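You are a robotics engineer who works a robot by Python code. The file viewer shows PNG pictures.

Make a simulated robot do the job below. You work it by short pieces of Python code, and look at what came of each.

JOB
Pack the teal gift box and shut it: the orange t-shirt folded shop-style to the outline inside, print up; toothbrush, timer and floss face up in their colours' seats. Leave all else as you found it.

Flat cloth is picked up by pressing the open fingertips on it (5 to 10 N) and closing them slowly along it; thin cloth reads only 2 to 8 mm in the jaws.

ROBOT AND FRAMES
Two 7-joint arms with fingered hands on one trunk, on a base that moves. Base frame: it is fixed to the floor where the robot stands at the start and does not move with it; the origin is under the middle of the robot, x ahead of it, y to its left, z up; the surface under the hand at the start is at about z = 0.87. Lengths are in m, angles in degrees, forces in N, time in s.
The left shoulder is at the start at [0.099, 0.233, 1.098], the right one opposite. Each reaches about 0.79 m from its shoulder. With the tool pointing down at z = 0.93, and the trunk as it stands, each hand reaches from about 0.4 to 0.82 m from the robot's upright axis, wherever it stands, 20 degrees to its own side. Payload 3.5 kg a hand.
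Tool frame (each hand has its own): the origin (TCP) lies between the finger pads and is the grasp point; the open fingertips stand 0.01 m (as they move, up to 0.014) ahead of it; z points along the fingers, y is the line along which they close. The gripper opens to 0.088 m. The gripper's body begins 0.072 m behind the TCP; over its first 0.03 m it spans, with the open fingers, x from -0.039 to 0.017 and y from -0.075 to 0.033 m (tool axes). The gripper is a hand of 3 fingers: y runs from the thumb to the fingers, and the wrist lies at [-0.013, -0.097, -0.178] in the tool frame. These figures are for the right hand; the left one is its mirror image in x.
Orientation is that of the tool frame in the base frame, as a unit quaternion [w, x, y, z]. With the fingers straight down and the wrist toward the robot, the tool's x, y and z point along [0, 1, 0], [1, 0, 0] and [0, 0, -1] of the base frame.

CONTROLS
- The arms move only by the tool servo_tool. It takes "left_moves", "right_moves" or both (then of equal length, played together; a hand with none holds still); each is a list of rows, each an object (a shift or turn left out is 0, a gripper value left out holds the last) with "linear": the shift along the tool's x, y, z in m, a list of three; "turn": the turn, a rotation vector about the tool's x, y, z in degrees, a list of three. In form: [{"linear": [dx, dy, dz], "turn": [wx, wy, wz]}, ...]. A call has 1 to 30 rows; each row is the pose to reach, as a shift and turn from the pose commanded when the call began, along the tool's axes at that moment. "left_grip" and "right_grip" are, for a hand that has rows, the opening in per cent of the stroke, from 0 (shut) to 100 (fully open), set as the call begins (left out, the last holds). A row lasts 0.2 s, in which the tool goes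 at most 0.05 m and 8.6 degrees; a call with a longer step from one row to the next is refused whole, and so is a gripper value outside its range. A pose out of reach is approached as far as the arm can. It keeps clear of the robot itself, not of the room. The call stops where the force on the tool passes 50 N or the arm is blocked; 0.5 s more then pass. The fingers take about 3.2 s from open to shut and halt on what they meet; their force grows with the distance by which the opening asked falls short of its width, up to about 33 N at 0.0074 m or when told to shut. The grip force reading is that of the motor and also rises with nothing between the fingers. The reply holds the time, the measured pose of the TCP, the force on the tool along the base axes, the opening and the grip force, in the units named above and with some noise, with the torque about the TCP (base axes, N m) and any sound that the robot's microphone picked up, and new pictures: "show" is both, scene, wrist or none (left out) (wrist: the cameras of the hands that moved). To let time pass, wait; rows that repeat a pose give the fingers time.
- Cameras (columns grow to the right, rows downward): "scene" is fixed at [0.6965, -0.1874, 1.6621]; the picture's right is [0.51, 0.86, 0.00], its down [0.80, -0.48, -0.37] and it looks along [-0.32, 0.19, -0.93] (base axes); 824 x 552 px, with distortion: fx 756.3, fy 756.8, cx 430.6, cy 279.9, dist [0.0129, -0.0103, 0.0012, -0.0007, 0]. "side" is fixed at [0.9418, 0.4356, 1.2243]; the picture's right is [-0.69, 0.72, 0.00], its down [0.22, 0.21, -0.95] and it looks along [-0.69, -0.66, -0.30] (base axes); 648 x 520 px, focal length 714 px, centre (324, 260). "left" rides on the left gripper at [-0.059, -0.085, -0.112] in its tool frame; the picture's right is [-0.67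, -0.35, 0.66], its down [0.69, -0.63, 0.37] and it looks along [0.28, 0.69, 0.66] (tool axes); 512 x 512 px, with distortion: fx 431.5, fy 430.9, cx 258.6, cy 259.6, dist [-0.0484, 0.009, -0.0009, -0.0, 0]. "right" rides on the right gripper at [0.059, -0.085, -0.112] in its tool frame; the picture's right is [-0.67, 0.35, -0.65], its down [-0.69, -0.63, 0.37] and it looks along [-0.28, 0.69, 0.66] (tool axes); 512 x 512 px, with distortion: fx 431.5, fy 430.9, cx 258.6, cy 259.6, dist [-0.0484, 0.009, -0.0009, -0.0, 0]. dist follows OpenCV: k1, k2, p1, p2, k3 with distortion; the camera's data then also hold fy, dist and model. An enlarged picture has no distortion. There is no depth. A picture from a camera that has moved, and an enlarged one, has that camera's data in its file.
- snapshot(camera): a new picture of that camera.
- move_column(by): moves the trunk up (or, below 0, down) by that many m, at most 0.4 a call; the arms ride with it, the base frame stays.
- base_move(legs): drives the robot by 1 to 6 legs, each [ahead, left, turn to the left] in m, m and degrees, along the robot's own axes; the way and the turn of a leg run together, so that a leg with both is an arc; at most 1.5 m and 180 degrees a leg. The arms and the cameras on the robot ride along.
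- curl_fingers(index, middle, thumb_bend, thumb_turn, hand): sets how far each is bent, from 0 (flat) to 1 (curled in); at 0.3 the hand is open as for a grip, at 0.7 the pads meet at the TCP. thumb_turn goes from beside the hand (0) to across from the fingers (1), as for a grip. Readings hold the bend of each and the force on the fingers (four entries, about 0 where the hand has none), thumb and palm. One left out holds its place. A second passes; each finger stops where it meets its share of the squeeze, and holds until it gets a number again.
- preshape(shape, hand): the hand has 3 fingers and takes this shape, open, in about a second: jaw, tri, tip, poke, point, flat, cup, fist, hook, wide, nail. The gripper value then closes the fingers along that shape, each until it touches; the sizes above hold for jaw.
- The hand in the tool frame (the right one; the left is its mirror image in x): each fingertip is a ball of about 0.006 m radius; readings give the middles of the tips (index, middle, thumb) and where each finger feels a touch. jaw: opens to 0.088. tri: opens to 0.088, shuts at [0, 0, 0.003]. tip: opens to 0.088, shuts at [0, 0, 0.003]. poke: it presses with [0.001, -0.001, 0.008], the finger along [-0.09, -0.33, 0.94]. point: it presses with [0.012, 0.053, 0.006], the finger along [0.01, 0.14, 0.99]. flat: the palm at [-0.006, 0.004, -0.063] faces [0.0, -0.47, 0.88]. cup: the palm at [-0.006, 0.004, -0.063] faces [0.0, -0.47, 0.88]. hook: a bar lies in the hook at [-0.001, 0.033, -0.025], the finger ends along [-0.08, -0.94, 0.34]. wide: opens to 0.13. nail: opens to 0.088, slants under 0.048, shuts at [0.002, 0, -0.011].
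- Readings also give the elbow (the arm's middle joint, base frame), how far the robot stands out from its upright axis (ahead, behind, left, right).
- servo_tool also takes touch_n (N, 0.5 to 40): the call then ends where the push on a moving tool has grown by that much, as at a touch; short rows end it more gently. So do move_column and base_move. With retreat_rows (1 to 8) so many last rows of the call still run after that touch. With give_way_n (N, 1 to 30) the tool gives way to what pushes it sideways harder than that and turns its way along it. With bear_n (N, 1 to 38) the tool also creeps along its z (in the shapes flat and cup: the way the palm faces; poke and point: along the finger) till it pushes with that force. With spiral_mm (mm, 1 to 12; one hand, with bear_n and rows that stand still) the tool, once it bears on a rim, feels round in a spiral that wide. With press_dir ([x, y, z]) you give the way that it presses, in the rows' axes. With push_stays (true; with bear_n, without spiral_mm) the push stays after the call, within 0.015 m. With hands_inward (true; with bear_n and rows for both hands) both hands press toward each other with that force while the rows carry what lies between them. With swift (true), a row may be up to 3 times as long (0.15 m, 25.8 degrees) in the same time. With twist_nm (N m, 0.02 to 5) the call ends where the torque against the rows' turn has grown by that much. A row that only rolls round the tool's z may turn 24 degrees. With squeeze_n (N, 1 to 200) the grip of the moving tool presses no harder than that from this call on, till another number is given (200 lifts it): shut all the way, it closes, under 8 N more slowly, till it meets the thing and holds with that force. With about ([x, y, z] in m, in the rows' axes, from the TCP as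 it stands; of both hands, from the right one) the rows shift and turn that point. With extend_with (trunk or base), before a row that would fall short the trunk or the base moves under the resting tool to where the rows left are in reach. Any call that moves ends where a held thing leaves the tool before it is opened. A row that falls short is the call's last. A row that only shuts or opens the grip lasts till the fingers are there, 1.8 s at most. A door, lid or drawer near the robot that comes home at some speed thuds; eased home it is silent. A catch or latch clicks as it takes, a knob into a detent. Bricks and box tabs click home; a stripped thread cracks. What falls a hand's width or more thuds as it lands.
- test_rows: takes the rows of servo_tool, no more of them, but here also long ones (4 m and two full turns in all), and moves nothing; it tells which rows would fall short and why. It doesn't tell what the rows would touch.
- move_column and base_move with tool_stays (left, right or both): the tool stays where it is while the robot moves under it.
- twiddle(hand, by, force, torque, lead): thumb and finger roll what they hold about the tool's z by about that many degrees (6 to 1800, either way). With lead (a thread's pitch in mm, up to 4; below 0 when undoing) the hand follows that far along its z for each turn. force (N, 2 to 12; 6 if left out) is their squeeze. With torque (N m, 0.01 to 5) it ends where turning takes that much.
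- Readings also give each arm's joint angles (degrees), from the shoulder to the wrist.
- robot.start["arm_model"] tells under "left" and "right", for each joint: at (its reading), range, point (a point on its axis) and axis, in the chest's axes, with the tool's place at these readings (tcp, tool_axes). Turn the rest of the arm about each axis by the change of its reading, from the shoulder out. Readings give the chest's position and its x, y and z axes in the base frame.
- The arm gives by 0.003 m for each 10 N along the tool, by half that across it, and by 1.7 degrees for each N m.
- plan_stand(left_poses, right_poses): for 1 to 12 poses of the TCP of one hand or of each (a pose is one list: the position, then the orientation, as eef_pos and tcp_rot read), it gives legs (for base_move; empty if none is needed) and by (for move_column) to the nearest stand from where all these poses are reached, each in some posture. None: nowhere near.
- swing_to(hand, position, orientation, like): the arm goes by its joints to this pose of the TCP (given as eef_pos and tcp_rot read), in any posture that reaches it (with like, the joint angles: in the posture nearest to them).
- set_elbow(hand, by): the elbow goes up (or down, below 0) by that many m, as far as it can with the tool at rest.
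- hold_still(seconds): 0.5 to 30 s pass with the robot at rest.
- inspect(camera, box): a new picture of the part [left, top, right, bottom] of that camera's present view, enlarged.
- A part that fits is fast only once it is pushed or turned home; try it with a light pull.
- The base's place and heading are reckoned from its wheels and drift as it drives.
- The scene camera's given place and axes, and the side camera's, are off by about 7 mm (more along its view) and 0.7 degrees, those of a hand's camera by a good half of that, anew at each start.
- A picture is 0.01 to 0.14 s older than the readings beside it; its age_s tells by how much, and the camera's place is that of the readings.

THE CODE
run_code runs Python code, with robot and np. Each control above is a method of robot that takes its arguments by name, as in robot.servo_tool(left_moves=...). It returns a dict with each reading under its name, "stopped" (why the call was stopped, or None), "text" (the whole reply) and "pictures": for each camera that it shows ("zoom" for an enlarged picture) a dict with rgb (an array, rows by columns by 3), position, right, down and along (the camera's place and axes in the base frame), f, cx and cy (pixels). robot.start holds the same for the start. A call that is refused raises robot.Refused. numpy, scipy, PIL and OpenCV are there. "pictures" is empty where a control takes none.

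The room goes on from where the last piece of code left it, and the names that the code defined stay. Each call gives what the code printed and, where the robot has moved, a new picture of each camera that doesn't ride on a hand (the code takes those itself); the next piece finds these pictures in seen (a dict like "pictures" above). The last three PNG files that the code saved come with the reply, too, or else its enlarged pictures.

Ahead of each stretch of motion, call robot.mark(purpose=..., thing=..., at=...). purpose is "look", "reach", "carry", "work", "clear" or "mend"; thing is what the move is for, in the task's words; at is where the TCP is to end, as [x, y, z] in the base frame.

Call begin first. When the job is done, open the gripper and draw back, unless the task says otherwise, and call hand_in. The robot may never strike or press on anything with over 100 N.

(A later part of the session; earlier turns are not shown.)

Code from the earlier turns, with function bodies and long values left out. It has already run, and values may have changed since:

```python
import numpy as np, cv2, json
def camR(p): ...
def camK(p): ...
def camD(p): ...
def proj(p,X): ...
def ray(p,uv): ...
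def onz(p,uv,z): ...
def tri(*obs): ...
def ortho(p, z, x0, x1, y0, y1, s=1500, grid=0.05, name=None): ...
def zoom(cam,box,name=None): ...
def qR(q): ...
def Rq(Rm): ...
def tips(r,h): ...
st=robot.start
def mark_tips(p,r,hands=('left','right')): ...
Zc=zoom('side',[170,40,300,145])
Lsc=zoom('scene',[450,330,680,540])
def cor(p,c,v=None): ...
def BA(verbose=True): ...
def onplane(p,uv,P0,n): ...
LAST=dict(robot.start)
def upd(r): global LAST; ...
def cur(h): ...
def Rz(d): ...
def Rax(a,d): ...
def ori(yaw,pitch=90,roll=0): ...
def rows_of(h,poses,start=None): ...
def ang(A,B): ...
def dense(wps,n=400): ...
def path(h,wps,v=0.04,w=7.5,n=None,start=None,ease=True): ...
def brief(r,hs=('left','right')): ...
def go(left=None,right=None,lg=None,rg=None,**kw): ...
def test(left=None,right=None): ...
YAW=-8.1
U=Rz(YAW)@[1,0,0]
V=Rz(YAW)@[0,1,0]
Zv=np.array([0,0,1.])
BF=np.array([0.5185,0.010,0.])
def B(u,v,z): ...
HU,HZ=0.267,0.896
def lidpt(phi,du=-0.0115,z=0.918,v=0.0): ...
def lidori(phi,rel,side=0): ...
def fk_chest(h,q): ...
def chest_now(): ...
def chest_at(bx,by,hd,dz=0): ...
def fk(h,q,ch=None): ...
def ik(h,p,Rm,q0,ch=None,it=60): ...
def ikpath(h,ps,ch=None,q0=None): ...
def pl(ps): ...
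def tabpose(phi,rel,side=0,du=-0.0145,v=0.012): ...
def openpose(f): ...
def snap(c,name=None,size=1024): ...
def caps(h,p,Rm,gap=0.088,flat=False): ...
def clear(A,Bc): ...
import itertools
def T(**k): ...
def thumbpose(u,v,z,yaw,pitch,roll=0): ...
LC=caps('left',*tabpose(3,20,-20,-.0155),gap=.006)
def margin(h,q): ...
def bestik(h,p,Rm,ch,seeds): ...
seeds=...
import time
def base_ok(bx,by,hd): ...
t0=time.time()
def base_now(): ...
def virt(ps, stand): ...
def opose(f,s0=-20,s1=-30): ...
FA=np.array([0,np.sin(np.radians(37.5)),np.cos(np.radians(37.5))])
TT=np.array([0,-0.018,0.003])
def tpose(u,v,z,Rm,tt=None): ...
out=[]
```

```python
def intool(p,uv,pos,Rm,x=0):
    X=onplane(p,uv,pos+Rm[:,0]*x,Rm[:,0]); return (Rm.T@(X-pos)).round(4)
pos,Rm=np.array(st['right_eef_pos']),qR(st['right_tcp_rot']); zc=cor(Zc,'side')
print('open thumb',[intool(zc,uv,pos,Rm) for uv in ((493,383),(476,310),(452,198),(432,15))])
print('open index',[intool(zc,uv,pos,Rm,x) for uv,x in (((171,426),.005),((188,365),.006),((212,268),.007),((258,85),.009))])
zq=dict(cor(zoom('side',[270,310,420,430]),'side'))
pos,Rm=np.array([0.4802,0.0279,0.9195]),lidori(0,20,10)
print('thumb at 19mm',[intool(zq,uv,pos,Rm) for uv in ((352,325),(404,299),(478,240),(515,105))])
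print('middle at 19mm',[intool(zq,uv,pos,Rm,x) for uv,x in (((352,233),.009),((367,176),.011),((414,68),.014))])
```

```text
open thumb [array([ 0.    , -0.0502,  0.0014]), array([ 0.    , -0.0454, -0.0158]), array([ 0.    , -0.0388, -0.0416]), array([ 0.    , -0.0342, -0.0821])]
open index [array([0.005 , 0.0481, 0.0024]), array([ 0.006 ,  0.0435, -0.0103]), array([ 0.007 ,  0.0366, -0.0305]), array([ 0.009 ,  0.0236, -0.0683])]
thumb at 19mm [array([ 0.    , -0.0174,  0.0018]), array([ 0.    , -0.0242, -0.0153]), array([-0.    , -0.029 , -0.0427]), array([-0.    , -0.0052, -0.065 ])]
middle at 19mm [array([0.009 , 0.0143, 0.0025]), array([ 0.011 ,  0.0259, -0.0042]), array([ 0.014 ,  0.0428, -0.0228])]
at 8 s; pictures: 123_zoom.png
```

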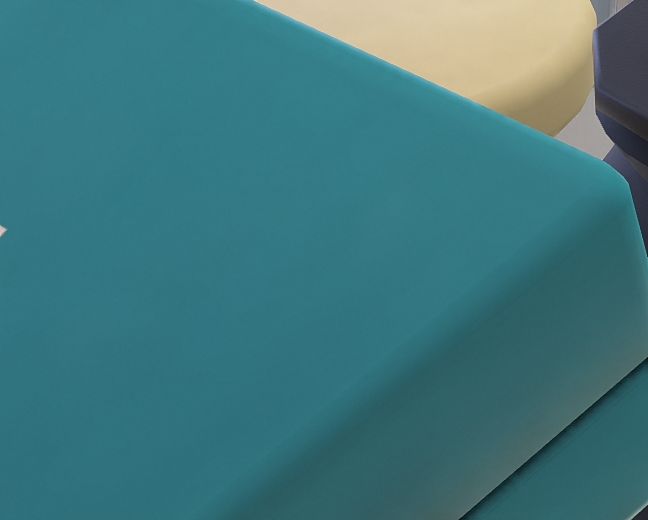

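```python
RT=ori(YAW+59,42)@Rax(FA,-3)
robot.mark(purpose='mend',thing='gift box (set it flat, bring the right thumb to steady it)',at=tabpose(0,20,-15,-0.0155)[0].tolist())
r=upd(robot.curl_fingers(hand='right',index=0.0,middle=0.0,thumb_bend=0.5)); print(r['right_fingertips'],r['right_bend'])
fs=(18.5,15.5,12,8.5,5.5,3,1.2,0.3,0)
lp=[tabpose(f,np.interp(f,[0,20],[20,11.4]),np.interp(f,[2,20],[-15,6]),-0.0155) for f in fs]
lp=[(p+[0,0,0.0005],Rm) for p,Rm in lp]
rp=path('right',[(np.array([0.435,-0.16,1.02]),ori(YAW+35,76)),tpose(-0.05,-0.10,0.925,ori(YAW+52,55),np.array(r['right_fingertips'][2]))],n=len(fs),w=8.4)
print(T(left=lp,right=rp)); print([round(ang(a[1],b[1]),1) for a,b in zip([cur('right')]+rp,rp)],[round(np.linalg.norm(a[0]-b[0]),3) for a,b in zip([cur('right')]+rp,rp)])
```

```text
[[0.0091, 0.0819, -0.0213], [-0.0087, 0.0871, -0.0141], [0.0041, -0.0293, 0.0027]] [0.0, 0.0, 0.57, 1.0]
every row is in reach
[np.float64(4.2), np.float64(7.6), np.float64(7.6), np.float64(7.6), np.float64(7.4), np.float64(7.6), np.float64(7.4), np.float64(5.6), np.float64(2.4)] [np.float64(0.018), np.float64(0.031), np.float64(0.03), np.float64(0.03), np.float64(0.029), np.float64(0.033), np.float64(0.036), np.float64(0.029), np.float64(0.013)]
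at 10 s; pictures: scene, side
```

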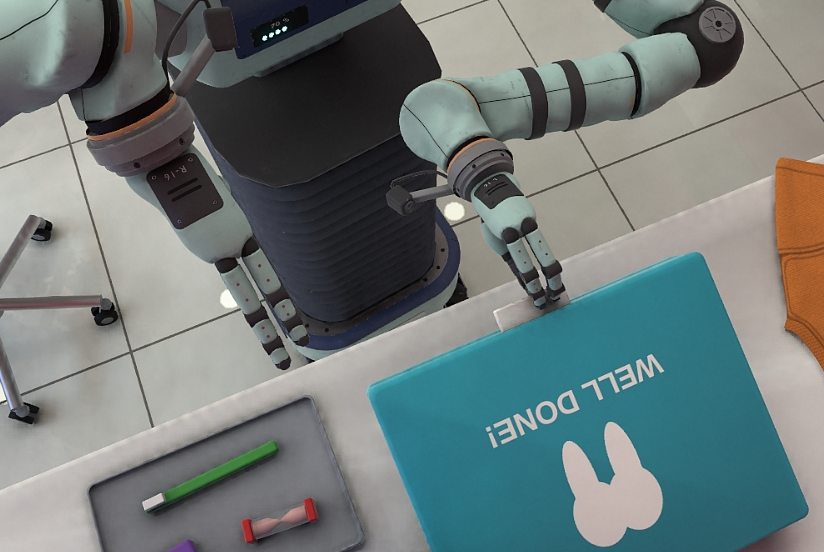

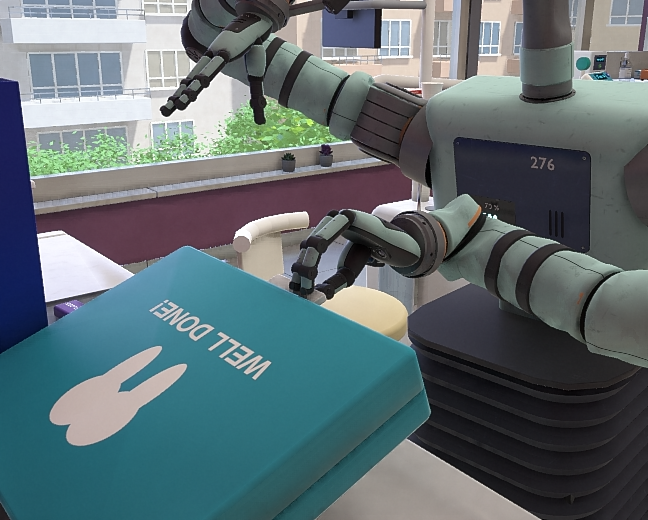

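```python
TT=np.array(LAST['right_fingertips'][2])
def boxdist(cs,f):
    best=9
    for nm,p,r_ in cs:
        q=Rax(V,-f)@(p-B(HU,0,HZ))+B(HU,0,HZ)-BF; q=np.array([q@U,q@V,q[2]])
        d=np.maximum(np.maximum(np.array([0,-.1665,.87])-q,q-np.array([.264,.1665,.932])),0); best=min(best,np.linalg.norm(d)-r_)
    return round(best,3)
ok=True
for f,a,b in zip(fs,lp,rp):
    cs=caps('right',*b,gap=.046,flat=True); c=clear(caps('left',*a,gap=.006),cs)[0]; d=boxdist(cs,f); print(f,c,d); ok&=c[1]>0.015 and d>0.012
if ok:
    r=go(left=lp,right=rp,show='wrist')
    wl=snap('left','a.png'); wr=snap('right','b.png')
```

```text
18.5 (('cam', 'thumb'), np.float64(0.186)) 0.117
15.5 (('cam', 'thumb'), np.float64(0.184)) 0.102
12 (('fingers', 'fingers'), np.float64(0.17)) 0.093
8.5 (('fingers', 'fingers'), np.float64(0.15)) 0.087
5.5 (('fingers', 'fingers'), np.float64(0.132)) 0.083
3 (('fingers', 'fingers'), np.float64(0.111)) 0.071
1.2 (('fingers', 'fingers'), np.float64(0.086)) 0.056
0.3 (('fingers', 'fingers'), np.float64(0.066)) 0.045
0 (('fingers', 'fingers'), np.float64(0.058)) 0.041
t 12.2 stopped: None
  left [0.5034 0.0255 0.9196] F [-1.6, 2.5, 4.6] gap 0.0059 grip 6.0 ff [4.3, 2.9, 0.1, 0.0, 5.8, 0.0] q [79.1, 47.3, -100.4, 125.2, -18.5, -105.8, 147.6]
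  right [ 0.4732 -0.0683  0.9443] F [0.8, -1.2, -0.6] gap 0.1016 grip 0.0 ff [0.0, 0.0, 0.0, 0.0, 0.0, 0.1] q [40.1, 50.8, -26.7, 137.6, -162.0, 61.5, -164.7]
  > left_touch: [[-0.0049, 0.0036, 0.0053], [0.0089, 0.0043, 0.0052], [0.0, -0.0056, 0.0005]]
  > left joints allow a turn about the tool's z of: [190.0, -110.0]
  > right joints allow a turn about the tool's z of: [0.0, -20.0]
at 12 s; pictures: scene, side, a.png, b.png
```

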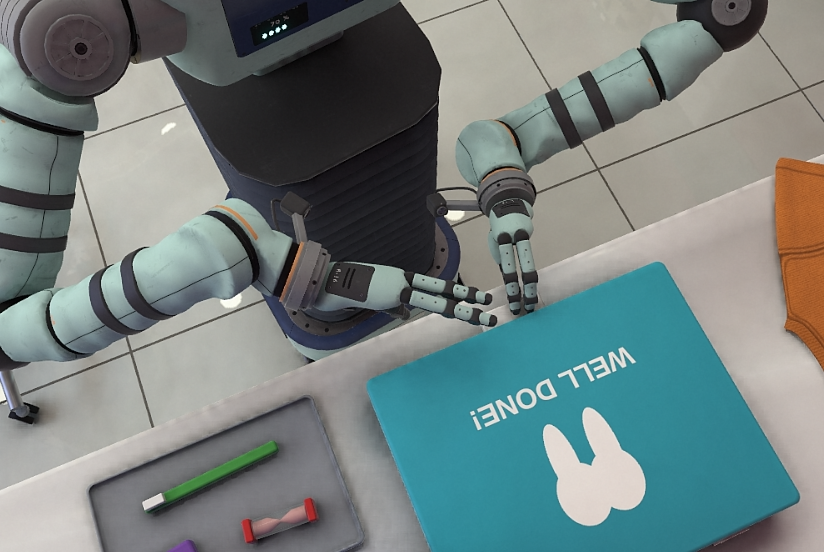

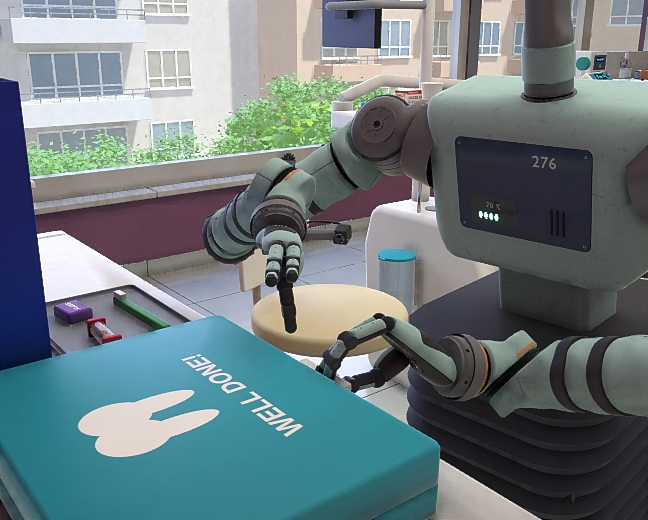

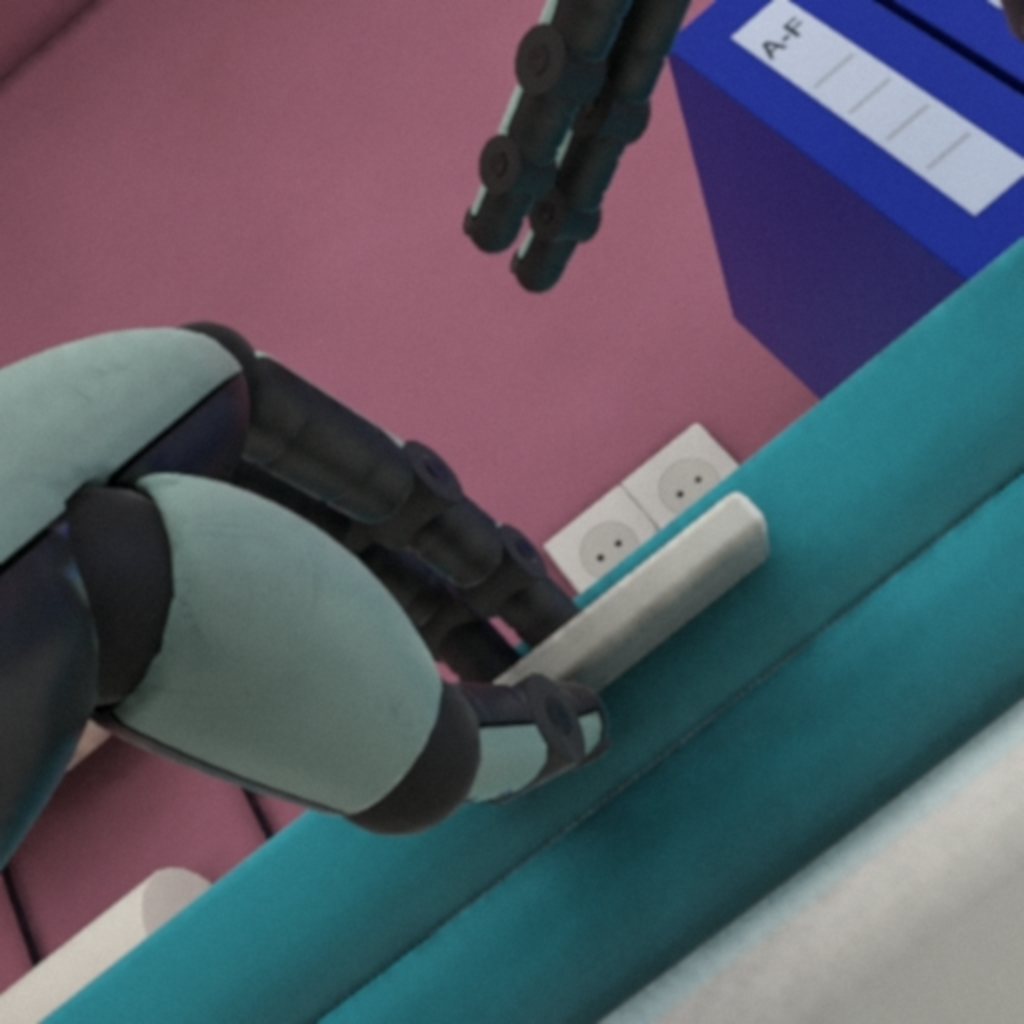

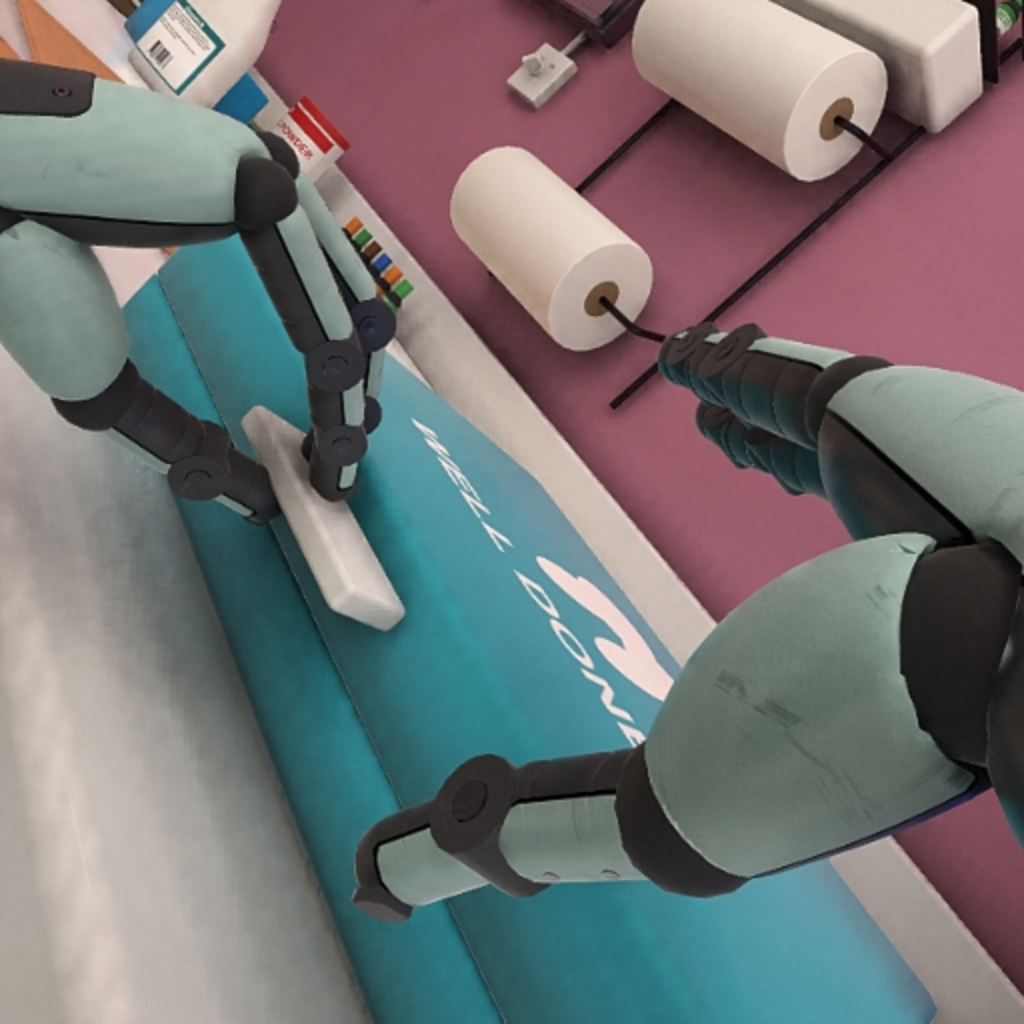

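```python
def uvz(X): q=np.array(X)-BF; return np.array([q@U,q@V,q[2]]).round(4)
def lid_shift():
    p=cor(zoom('scene',[450,330,680,540]),'scene'); a=ortho(cor(Lsc,'scene'),0.933,0.55,0.78,-0.11,0.14,s=2500,grid=0)[:,:,0].astype(np.float32); b=ortho(p,0.933,0.55,0.78,-0.11,0.14,s=2500,grid=0)[:,:,0].astype(np.float32)
    o=[]
    for u,v in ((160,425),(520,475),(390,150)):
        Tm=a[v-28:v+28,u-28:u+28]; m=cv2.matchTemplate(b[v-70:v+70,u-70:u+70],Tm,cv2.TM_CCOEFF_NORMED); _,mx,_,l=cv2.minMaxLoc(m)
        d=np.array([-(l[1]-42),-(l[0]-42),0])/2500; o.append((round(d@U,4),round(d@V,4),round(mx,2)))
    return o
print(lid_shift())
print('left tips',[uvz(t) for t in tips(LAST,'left')])
print('tab corner',uvz(tri((wl,(738/2,491/2)),(wr,(348/2,594/2)))[0]))
zr=zoom('right',[90,190,220,320],'a.png')
```

```text
[(np.float64(-0.0018), np.float64(0.0014), 1.0), (np.float64(-0.0026), np.float64(0.0012), 0.99), (np.float64(-0.0021), np.float64(0.0009), 1.0)]
left tips [array([-0.013 ,  0.0071,  0.9267]), array([-0.0097,  0.0203,  0.9255]), array([-0.0189,  0.0132,  0.9096])]
tab corner [-0.0227 -0.0315  0.92  ]
at 12 s; pictures: a.png
```

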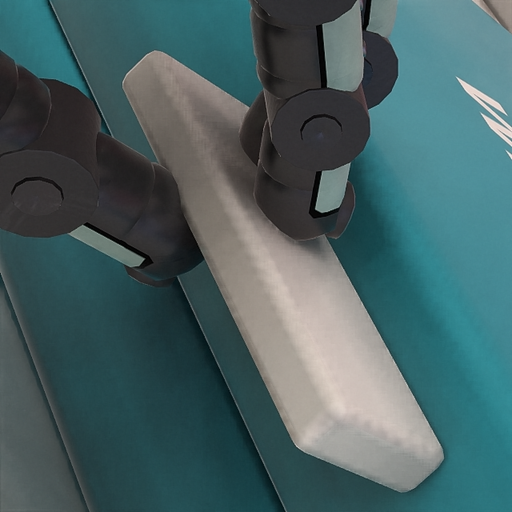

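```python
CMD={'left':lp[-1],'right':rp[-1]}
def meas(h): return np.array(LAST[h+'_eef_pos'],float),qR(LAST[h+'_tcp_rot'])
def cur(h): return CMD[h]
def resync(*hs):
    for h in hs or ('left','right'): CMD[h]=meas(h)
def go(left=None,right=None,lg=None,rg=None,quiet=False,**kw):
    a={}
    if left is not None: a['left_moves']=rows_of('left',left)
    if right is not None: a['right_moves']=rows_of('right',right)
    if lg is not None: a['left_grip']=lg
    if rg is not None: a['right_grip']=rg
    r=upd(robot.servo_tool(**a,**kw)); hs=[h for h,x in (('left',left),('right',right)) if x is not None]
    if not quiet or r['stopped']: brief(r,hs)
    for h,x in (('left',left),('right',right)):
        if x is None: continue
        m=meas(h); d=np.linalg.norm(m[0]-x[-1][0]); F=np.linalg.norm(r[h+'_ft_force'])
        if r['stopped'] or 'bear_n' in kw or 'give_way_n' in kw or d>0.003+0.0004*F:
            CMD[h]=m; print('  (resync',h,round(d,4),round(ang(m[1],x[-1][1]),1),')')
        else: CMD[h]=(np.array(x[-1][0]),x[-1][1])
    return r
print([ (meas(h)[0]-CMD[h][0],ang(meas(h)[1],CMD[h][1])) for h in CMD])
rp=path('right',[tpose(-0.028,-0.052,0.892,RT),tpose(-0.0105,-0.04,0.885,RT)],v=0.025,w=5)
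lp=path('left',[(CMD['left'][0],lidori(0,10,-15))],n=len(rp))
t=T(left=lp,right=rp); print(len(rp),t)
for a,b in zip(lp,rp):
    cs=caps('right',*b,gap=.046,flat=True); print(clear(caps('left',*a,gap=.006),cs)[0],boxdist([c for c in cs if c[0]!='thumb'],0))
if t.startswith('every'):
    robot.mark(purpose='reach',thing='gift box lower front wall (to steady it)',at=rp[-1][0].tolist())
    r=go(left=lp,right=rp,lg=0,squeeze_n=18)
    print('left tips',[uvz(t) for t in tips(LAST,'left')],'right',[uvz(t) for t in tips(LAST,'right')],lid_shift())
    wl=snap('left','a.png'); wr=snap('right','b.png')
```

```text
[(array([-0.0014,  0.0014,  0.0011]), np.float64(0.28694203723425077)), (array([-0.0007,  0.001 ,  0.0003]), np.float64(0.1383347207907206))]
6 every row is in reach
(('fingers', 'fingers'), np.float64(0.052)) 0.065
(('fingers', 'fingers'), np.float64(0.043)) 0.059
(('fingers', 'fingers'), np.float64(0.036)) 0.05
(('fingers', 'fingers'), np.float64(0.031)) 0.038
(('fingers', 'fingers'), np.float64(0.03)) 0.026
(('fingers', 'fingers'), np.float64(0.031)) 0.021
t 13.9 stopped: None
  left [0.5034 0.0253 0.9189] F [-0.9, 1.8, 0.8] gap 0.0044 grip 18.2 ff [9.9, 5.0, 0.0, 0.0, 17.0, 0.1] q [75.4, 44.2, -101.1, 118.3, -28.8, -110.8, 153.3]
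  right [ 0.5153 -0.0144  0.911 ] F [-2.3, -0.8, 3.1] gap 0.11 grip 1.1 ff [0.1, 0.0, 0.1, 0.0, 3.6, 0.0] q [39.9, 42.7, -35.9, 121.5, -159.6, 30.1, -166.6]
  > left_touch: [[-0.0047, 0.0039, 0.0041], [0.009, 0.0031, 0.0042], [0.0011, -0.005, 0.0011]]
  > right_touch: [-, -, [0.0046, -0.0479, 0.006]]
  > left joints allow a turn about the tool's z of: [190.0, -110.0]
  > right joints allow a turn about the tool's z of: [0.0, -120.0]
left tips [array([-0.0145,  0.0079,  0.9255]), array([-0.0107,  0.0205,  0.9256]), array([-0.0165,  0.0136,  0.9113])] right [array([0.0089, 0.0155, 0.9856]), array([0.0283, 0.0124, 0.992 ]), array([-0.0128, -0.0467,  0.8776])] [(np.float64(-0.0014), np.float64(0.0014), 1.0), (np.float64(-0.0022), np.float64(0.0013), 0.99), (np.float64(-0.0018), np.float64(0.001), 1.0)]
at 14 s; pictures: scene, side, a.png, b.png
```

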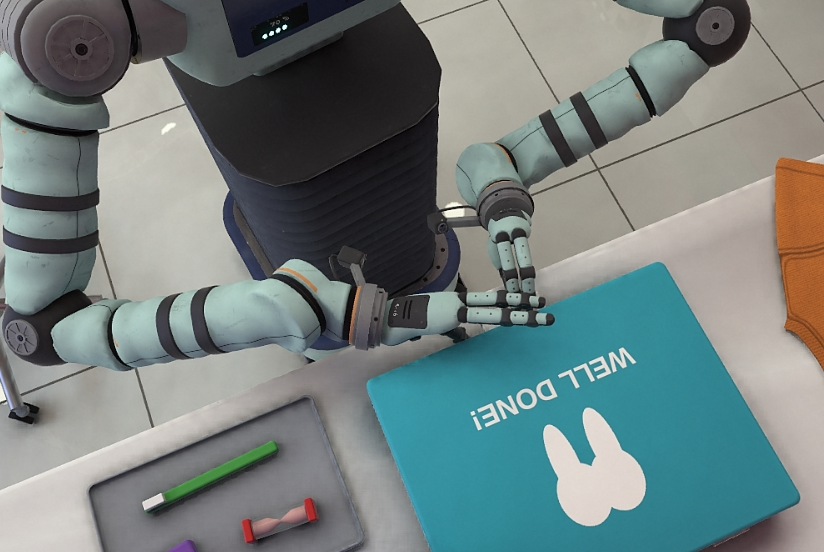

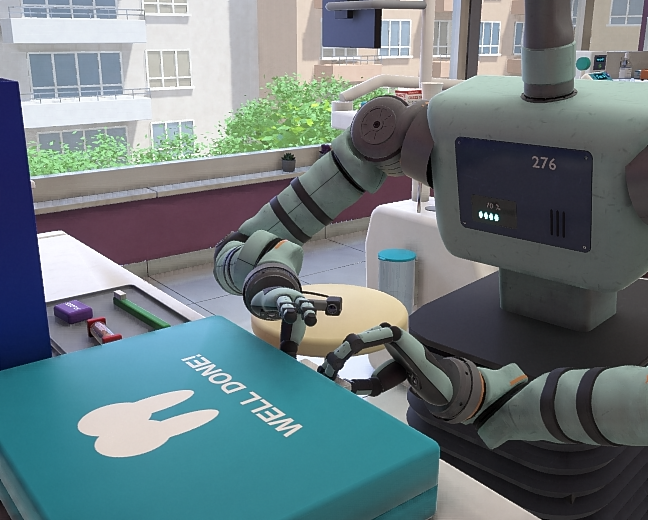

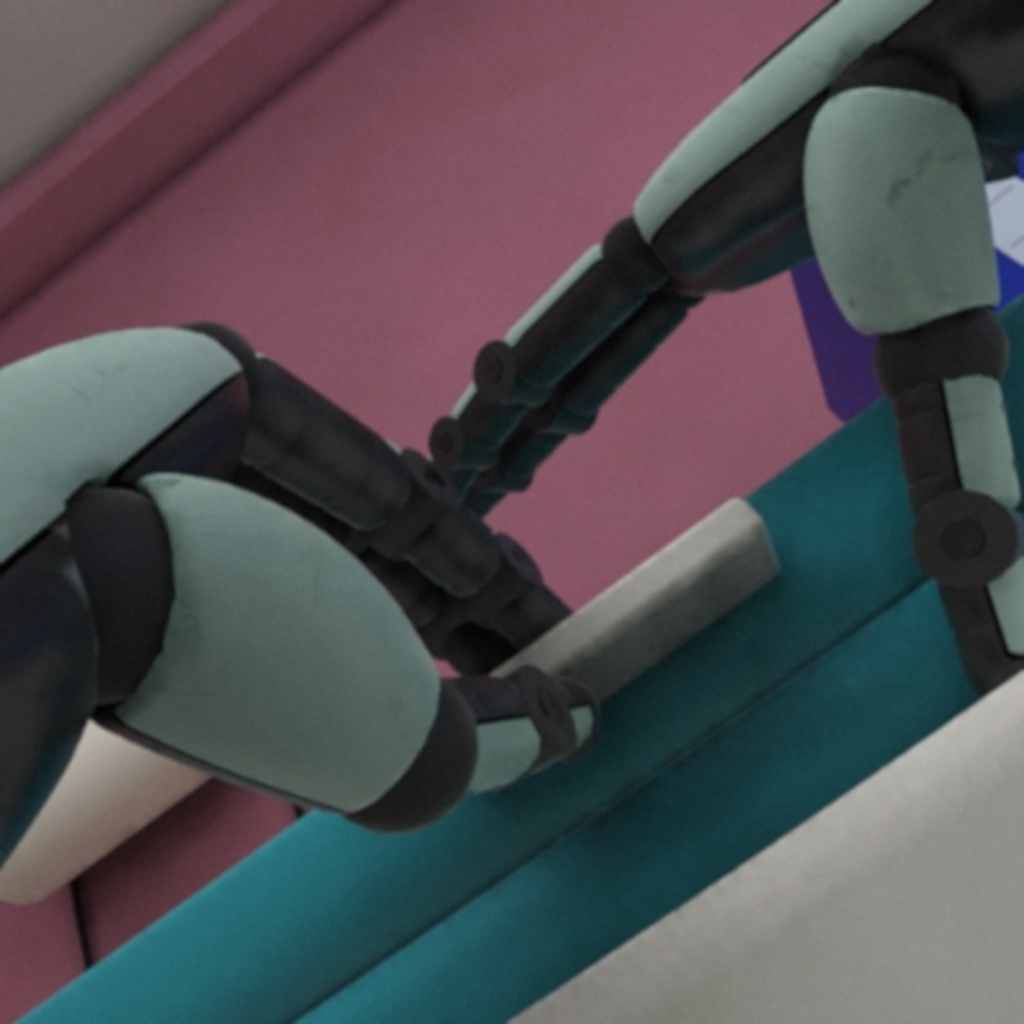

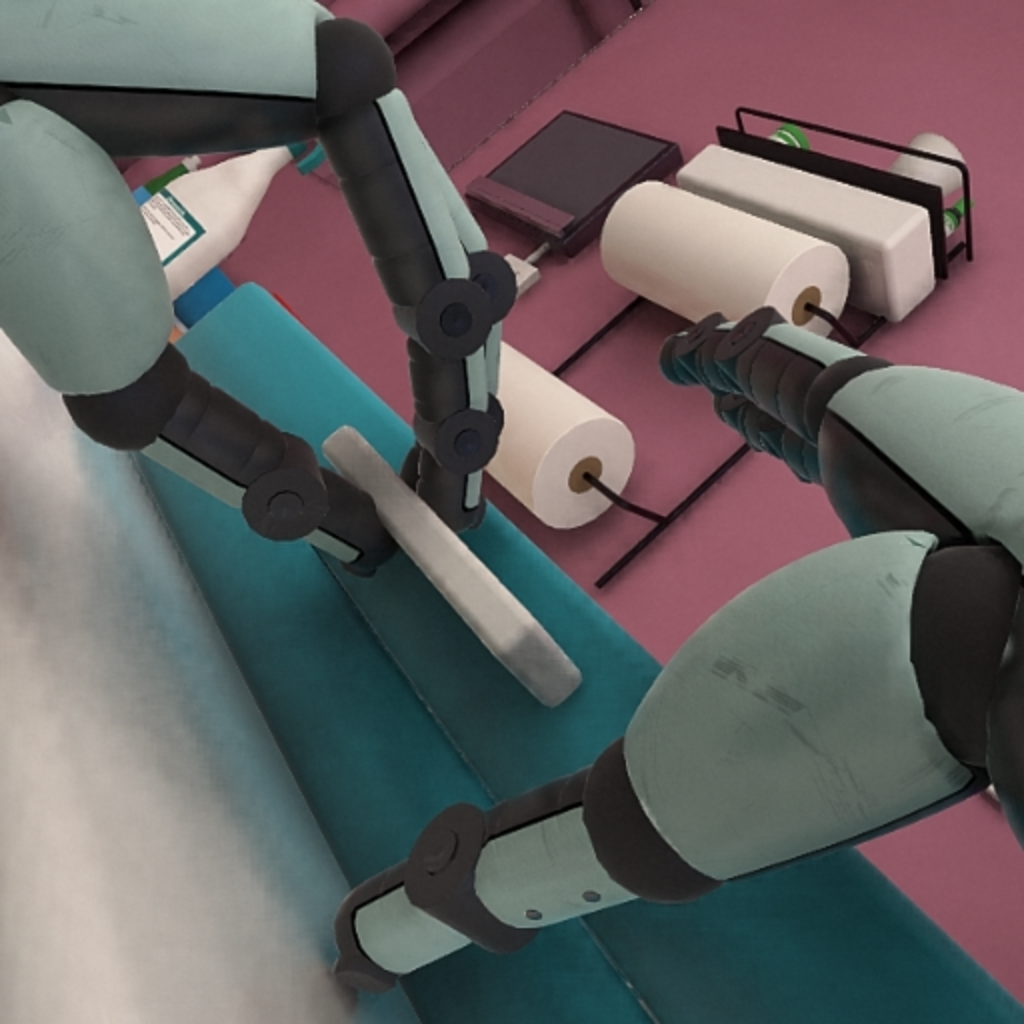

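```python
print(LAST['right_fingertips'],LAST['right_bend'])
p0,R0=cur('right')
robot.mark(purpose='work',thing='gift box (steady its lower half)',at=(p0+0.012*U+0.009*Zv+0.006*V).tolist())
r=go(right=[(p0+0.001*U+0.007*Zv+0.004*V,R0),(p0+0.005*U+0.009*Zv+0.006*V,R0),(p0+0.009*U+0.009*Zv+0.006*V,R0),(p0+0.012*U+0.009*Zv+0.006*V,R0)])
brief(r,['left']); print(LAST['right_fingertips'])
print('left tips',[uvz(t) for t in tips(LAST,'left')],'right',[uvz(t) for t in tips(LAST,'right')],lid_shift())
wr=snap('right','b.png')
```

```text
[[0.0091, 0.0819, -0.0213], [-0.0095, 0.0908, -0.0196], [0.0017, -0.042, 0.0032]] [0.01, 0.0, 0.32, 1.0]
t 16.0 stopped: None
  right [ 0.5293 -0.0123  0.9181] F [-1.7, 0.0, -0.3] gap 0.1166 grip 0.6 ff [0.0, 0.0, 0.0, 0.1, 0.5, 0.0] q [42.7, 42.6, -36.2, 119.4, -158.2, 30.0, -166.4]
  > left_touch: [[-0.0053, 0.0039, 0.0036], [0.0089, 0.0046, 0.0039], [0.0, -0.0057, 0.0013]]
  > right_touch: [-, -, [0.0011, -0.0465, 0.0039]]
  > right joints allow a turn about the tool's z of: [10.0, -130.0]
t 16.0 stopped: None
  left [0.5046 0.0248 0.9189] F [0.6, 1.0, 0.6] gap 0.0044 grip 17.9 ff [10.6, 4.8, 0.1, 0.0, 17.5, 0.0] q [75.5, 44.1, -101.0, 118.3, -28.8, -110.8, 153.3]
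  > left_touch: [[-0.0053, 0.0039, 0.0036], [0.0089, 0.0046, 0.0039], [0.0, -0.0057, 0.0013]]
  > right_touch: [-, -, [0.0011, -0.0465, 0.0039]]
  > right joints allow a turn about the tool's z of: [10.0, -130.0]
[[0.0091, 0.0819, -0.0213], [-0.0095, 0.0908, -0.0196], [0.0061, -0.0489, 0.0019]]
left tips [array([-0.0129,  0.0063,  0.9253]), array([-0.0095,  0.0201,  0.9256]), array([-0.0156,  0.0127,  0.9102])] right [array([0.0224, 0.0194, 0.9928]), array([0.0418, 0.0162, 0.9993]), array([-0.0057, -0.0452,  0.8801])] [(np.float64(-0.0006), np.float64(0.0011), 1.0), (np.float64(-0.0002), np.float64(0.0012), 0.99), (np.float64(-0.0006), np.float64(0.0015), 1.0)]
at 16 s; pictures: scene, side, b.png
```

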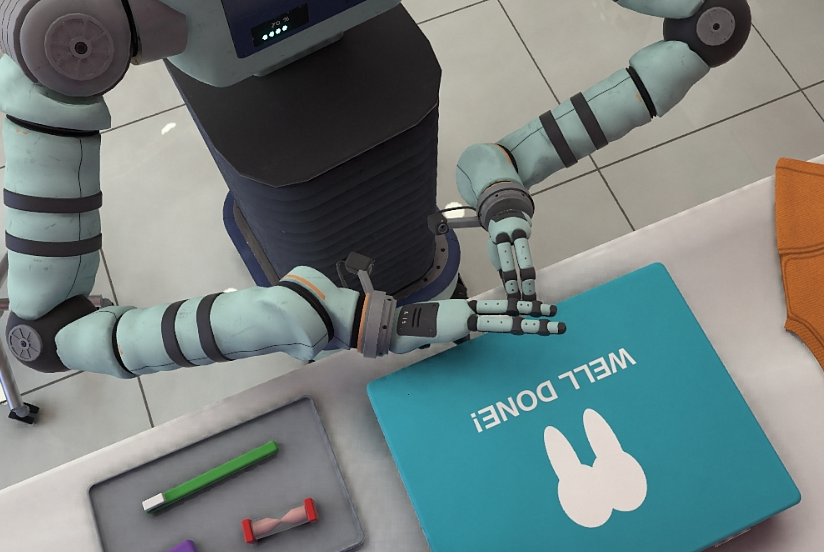

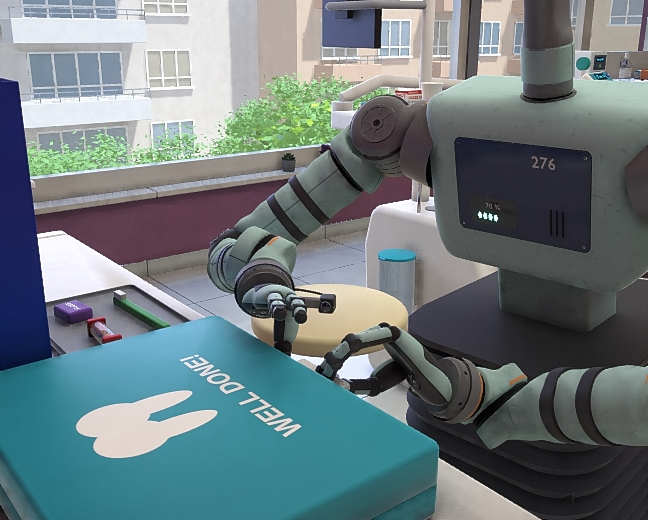

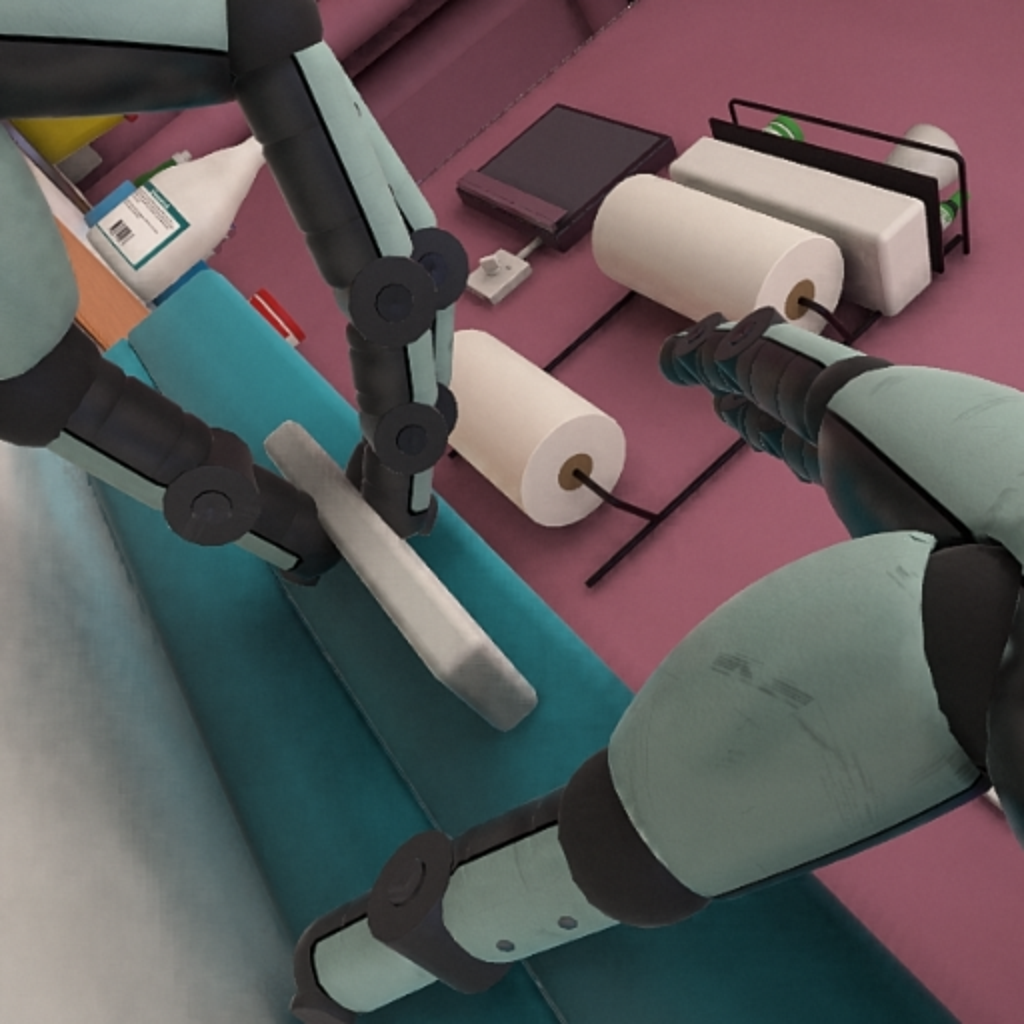

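```python
p0,R0=cur('right')
r=go(right=[(p0+0.0005*U+0.003*Zv+0.002*V,R0),(p0+0.0035*U+0.004*Zv+0.003*V,R0),(p0+0.0065*U+0.004*Zv+0.003*V,R0)])
print(r['left_ft_force'],r['left_finger forces'],LAST['right_fingertips'],LAST['right_bend'])
print('left tips',[uvz(t) for t in tips(LAST,'left')],'right',[uvz(t) for t in tips(LAST,'right')],lid_shift())
wr=snap('right','b.png')
```

```text
t 17.1 stopped: None
  right [ 0.5349 -0.0097  0.922 ] F [-2.7, 0.1, -1.5] gap 0.1197 grip 1.7 ff [0.1, 0.0, 0.0, 0.0, 2.6, 0.1] q [44.1, 42.4, -36.4, 118.4, -157.5, 30.2, -166.3]
  > left_touch: [[-0.0048, 0.0039, 0.0037], [0.0083, 0.0037, 0.004], [0.0001, -0.0052, 0.0012]]
  > right_touch: [-, -, [0.0029, -0.0512, 0.0028]]
  > right joints allow a turn about the tool's z of: [10.0, -130.0]
[2.3, 1.2, 0.7] [10.5, 4.7, 0.1, 0.0, 17.2, 0.0] [[0.0091, 0.0819, -0.0213], [-0.0095, 0.0908, -0.0196], [0.0069, -0.0529, 0.0003]] [0.01, 0.0, 0.32, 0.98]
left tips [array([-0.0124,  0.0064,  0.9253]), array([-0.009 ,  0.0203,  0.9256]), array([-0.0152,  0.0129,  0.9102])] right [array([0.0279, 0.0228, 0.9966]), array([0.0473, 0.0197, 1.003 ]), array([-0.0032, -0.0449,  0.8822])] [(np.float64(-0.0007), np.float64(0.0019), 0.99), (np.float64(0.0009), np.float64(0.0021), 0.99), (np.float64(0.0003), np.float64(0.0033), 1.0)]
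at 17 s; pictures: scene, side, b.png
```

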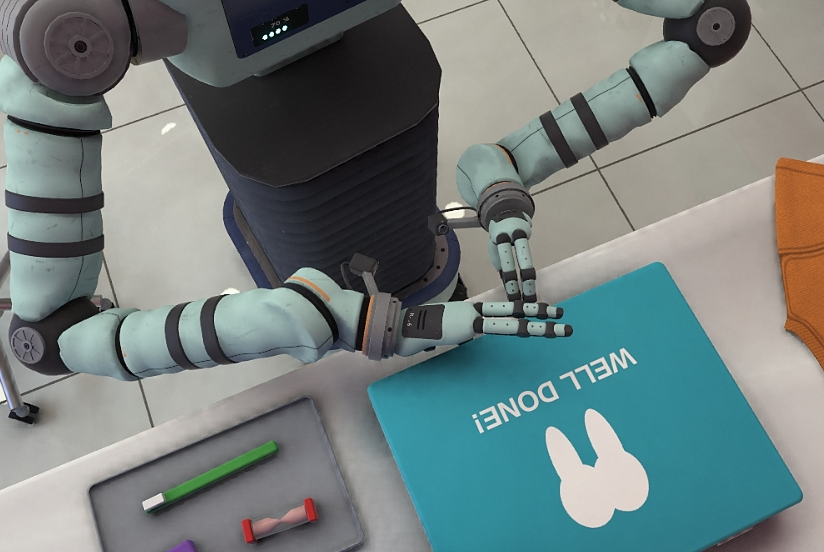

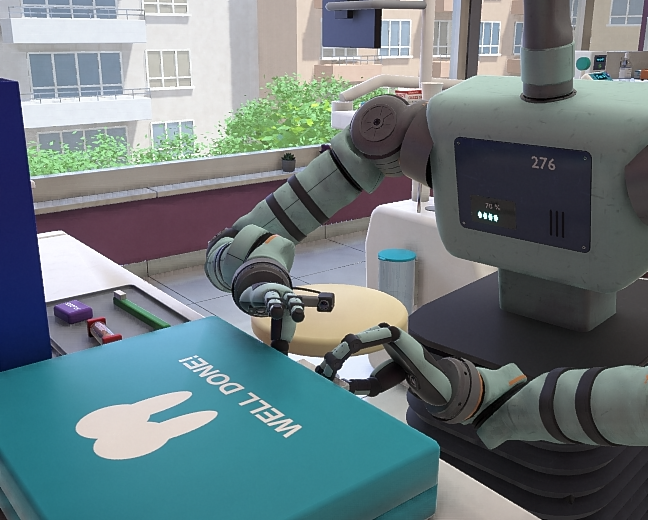

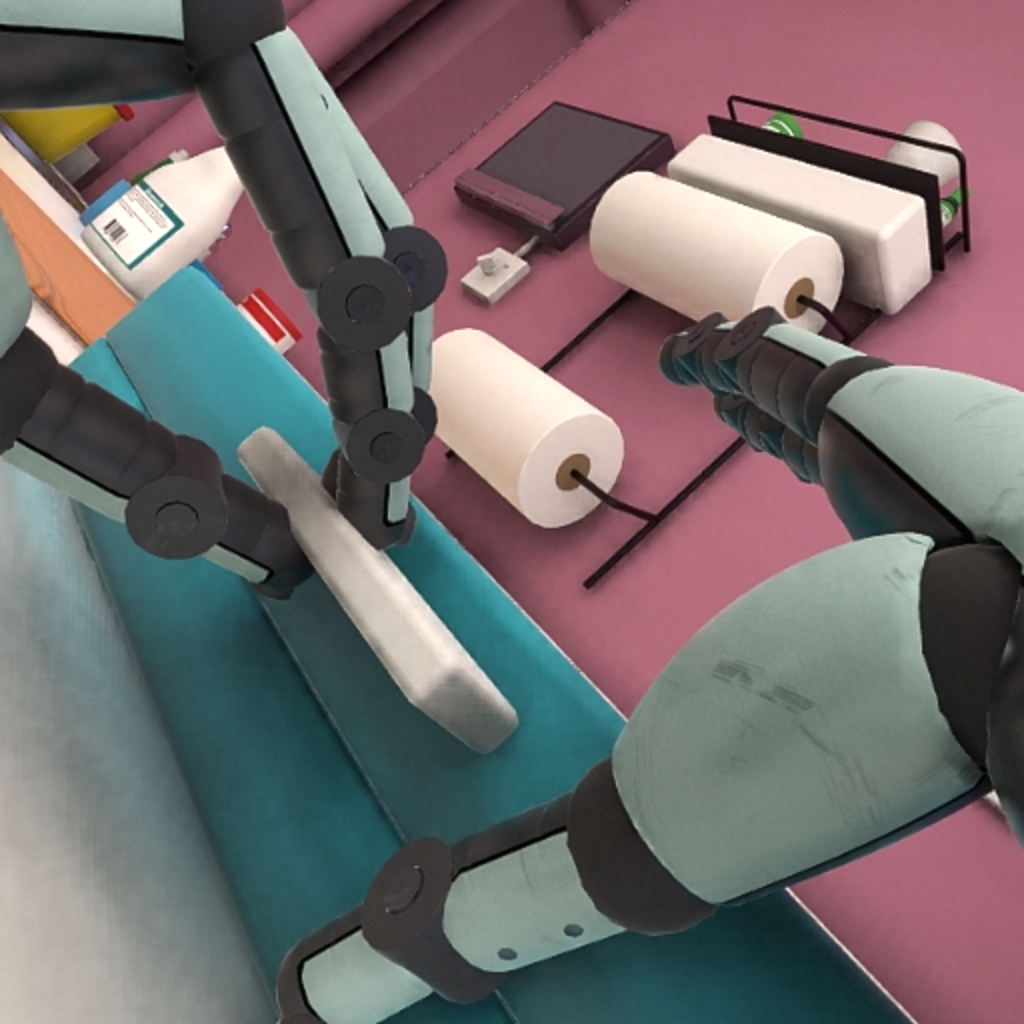

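```python
p0,R0=cur('right')
robot.mark(purpose='mend',thing='gift box (reseat the steadying thumb under the tab)',at=(p0-0.02*U).tolist())
r=go(right=[(p0-0.010*U,R0),(p0-0.019*U,R0)])
r=upd(robot.curl_fingers(hand='right',thumb_bend=0.55,thumb_turn=1.0)); print(r['right_fingertips'],r['right_bend'],r['right_finger forces'],r['left_finger forces'])
print('left tips',[uvz(t) for t in tips(LAST,'left')],'right',[uvz(t) for t in tips(LAST,'right')],lid_shift())
wr=snap('right','b.png'); wl=snap('left','a.png'); zs=zoom('side',[250,270,430,415],'c.png')
```

```text
t 18.0 stopped: None
  right [ 0.5177 -0.0075  0.9222] F [1.0, -1.0, -1.2] gap 0.1184 grip 0.1 ff [0.0, 0.0, 0.1, 0.1, 0.1, 0.0] q [41.8, 41.8, -35.7, 122.0, -161.0, 32.8, -165.9]
  > left_touch: [[-0.0054, 0.0047, 0.0036], [0.0096, 0.0036, 0.0038], [0.0006, -0.0051, 0.0016]]
  > right joints allow a turn about the tool's z of: [0.0, -130.0]
[[0.0091, 0.0819, -0.0213], [-0.0095, 0.0908, -0.0196], [-0.0017, -0.0381, 0.0036]] [0.01, 0.0, 0.32, 1.0] [0.0, 0.0, 0.0, 0.1, 0.1, 0.1] [10.7, 4.8, 0.0, 0.1, 17.4, 0.0]
left tips [array([-0.0127,  0.0063,  0.9253]), array([-0.0093,  0.0202,  0.9256]), array([-0.0155,  0.0127,  0.9102])] right [array([0.0104, 0.0224, 0.9969]), array([0.0297, 0.0193, 1.0034]), array([-0.0068, -0.0387,  0.8915])] [(np.float64(-0.0015), np.float64(0.0022), 0.98), (np.float64(0.0008), np.float64(0.0025), 0.99), (np.float64(-0.0002), np.float64(0.0044), 1.0)]
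at 19 s; pictures: scene, side, b.png, a.png, c.png
```

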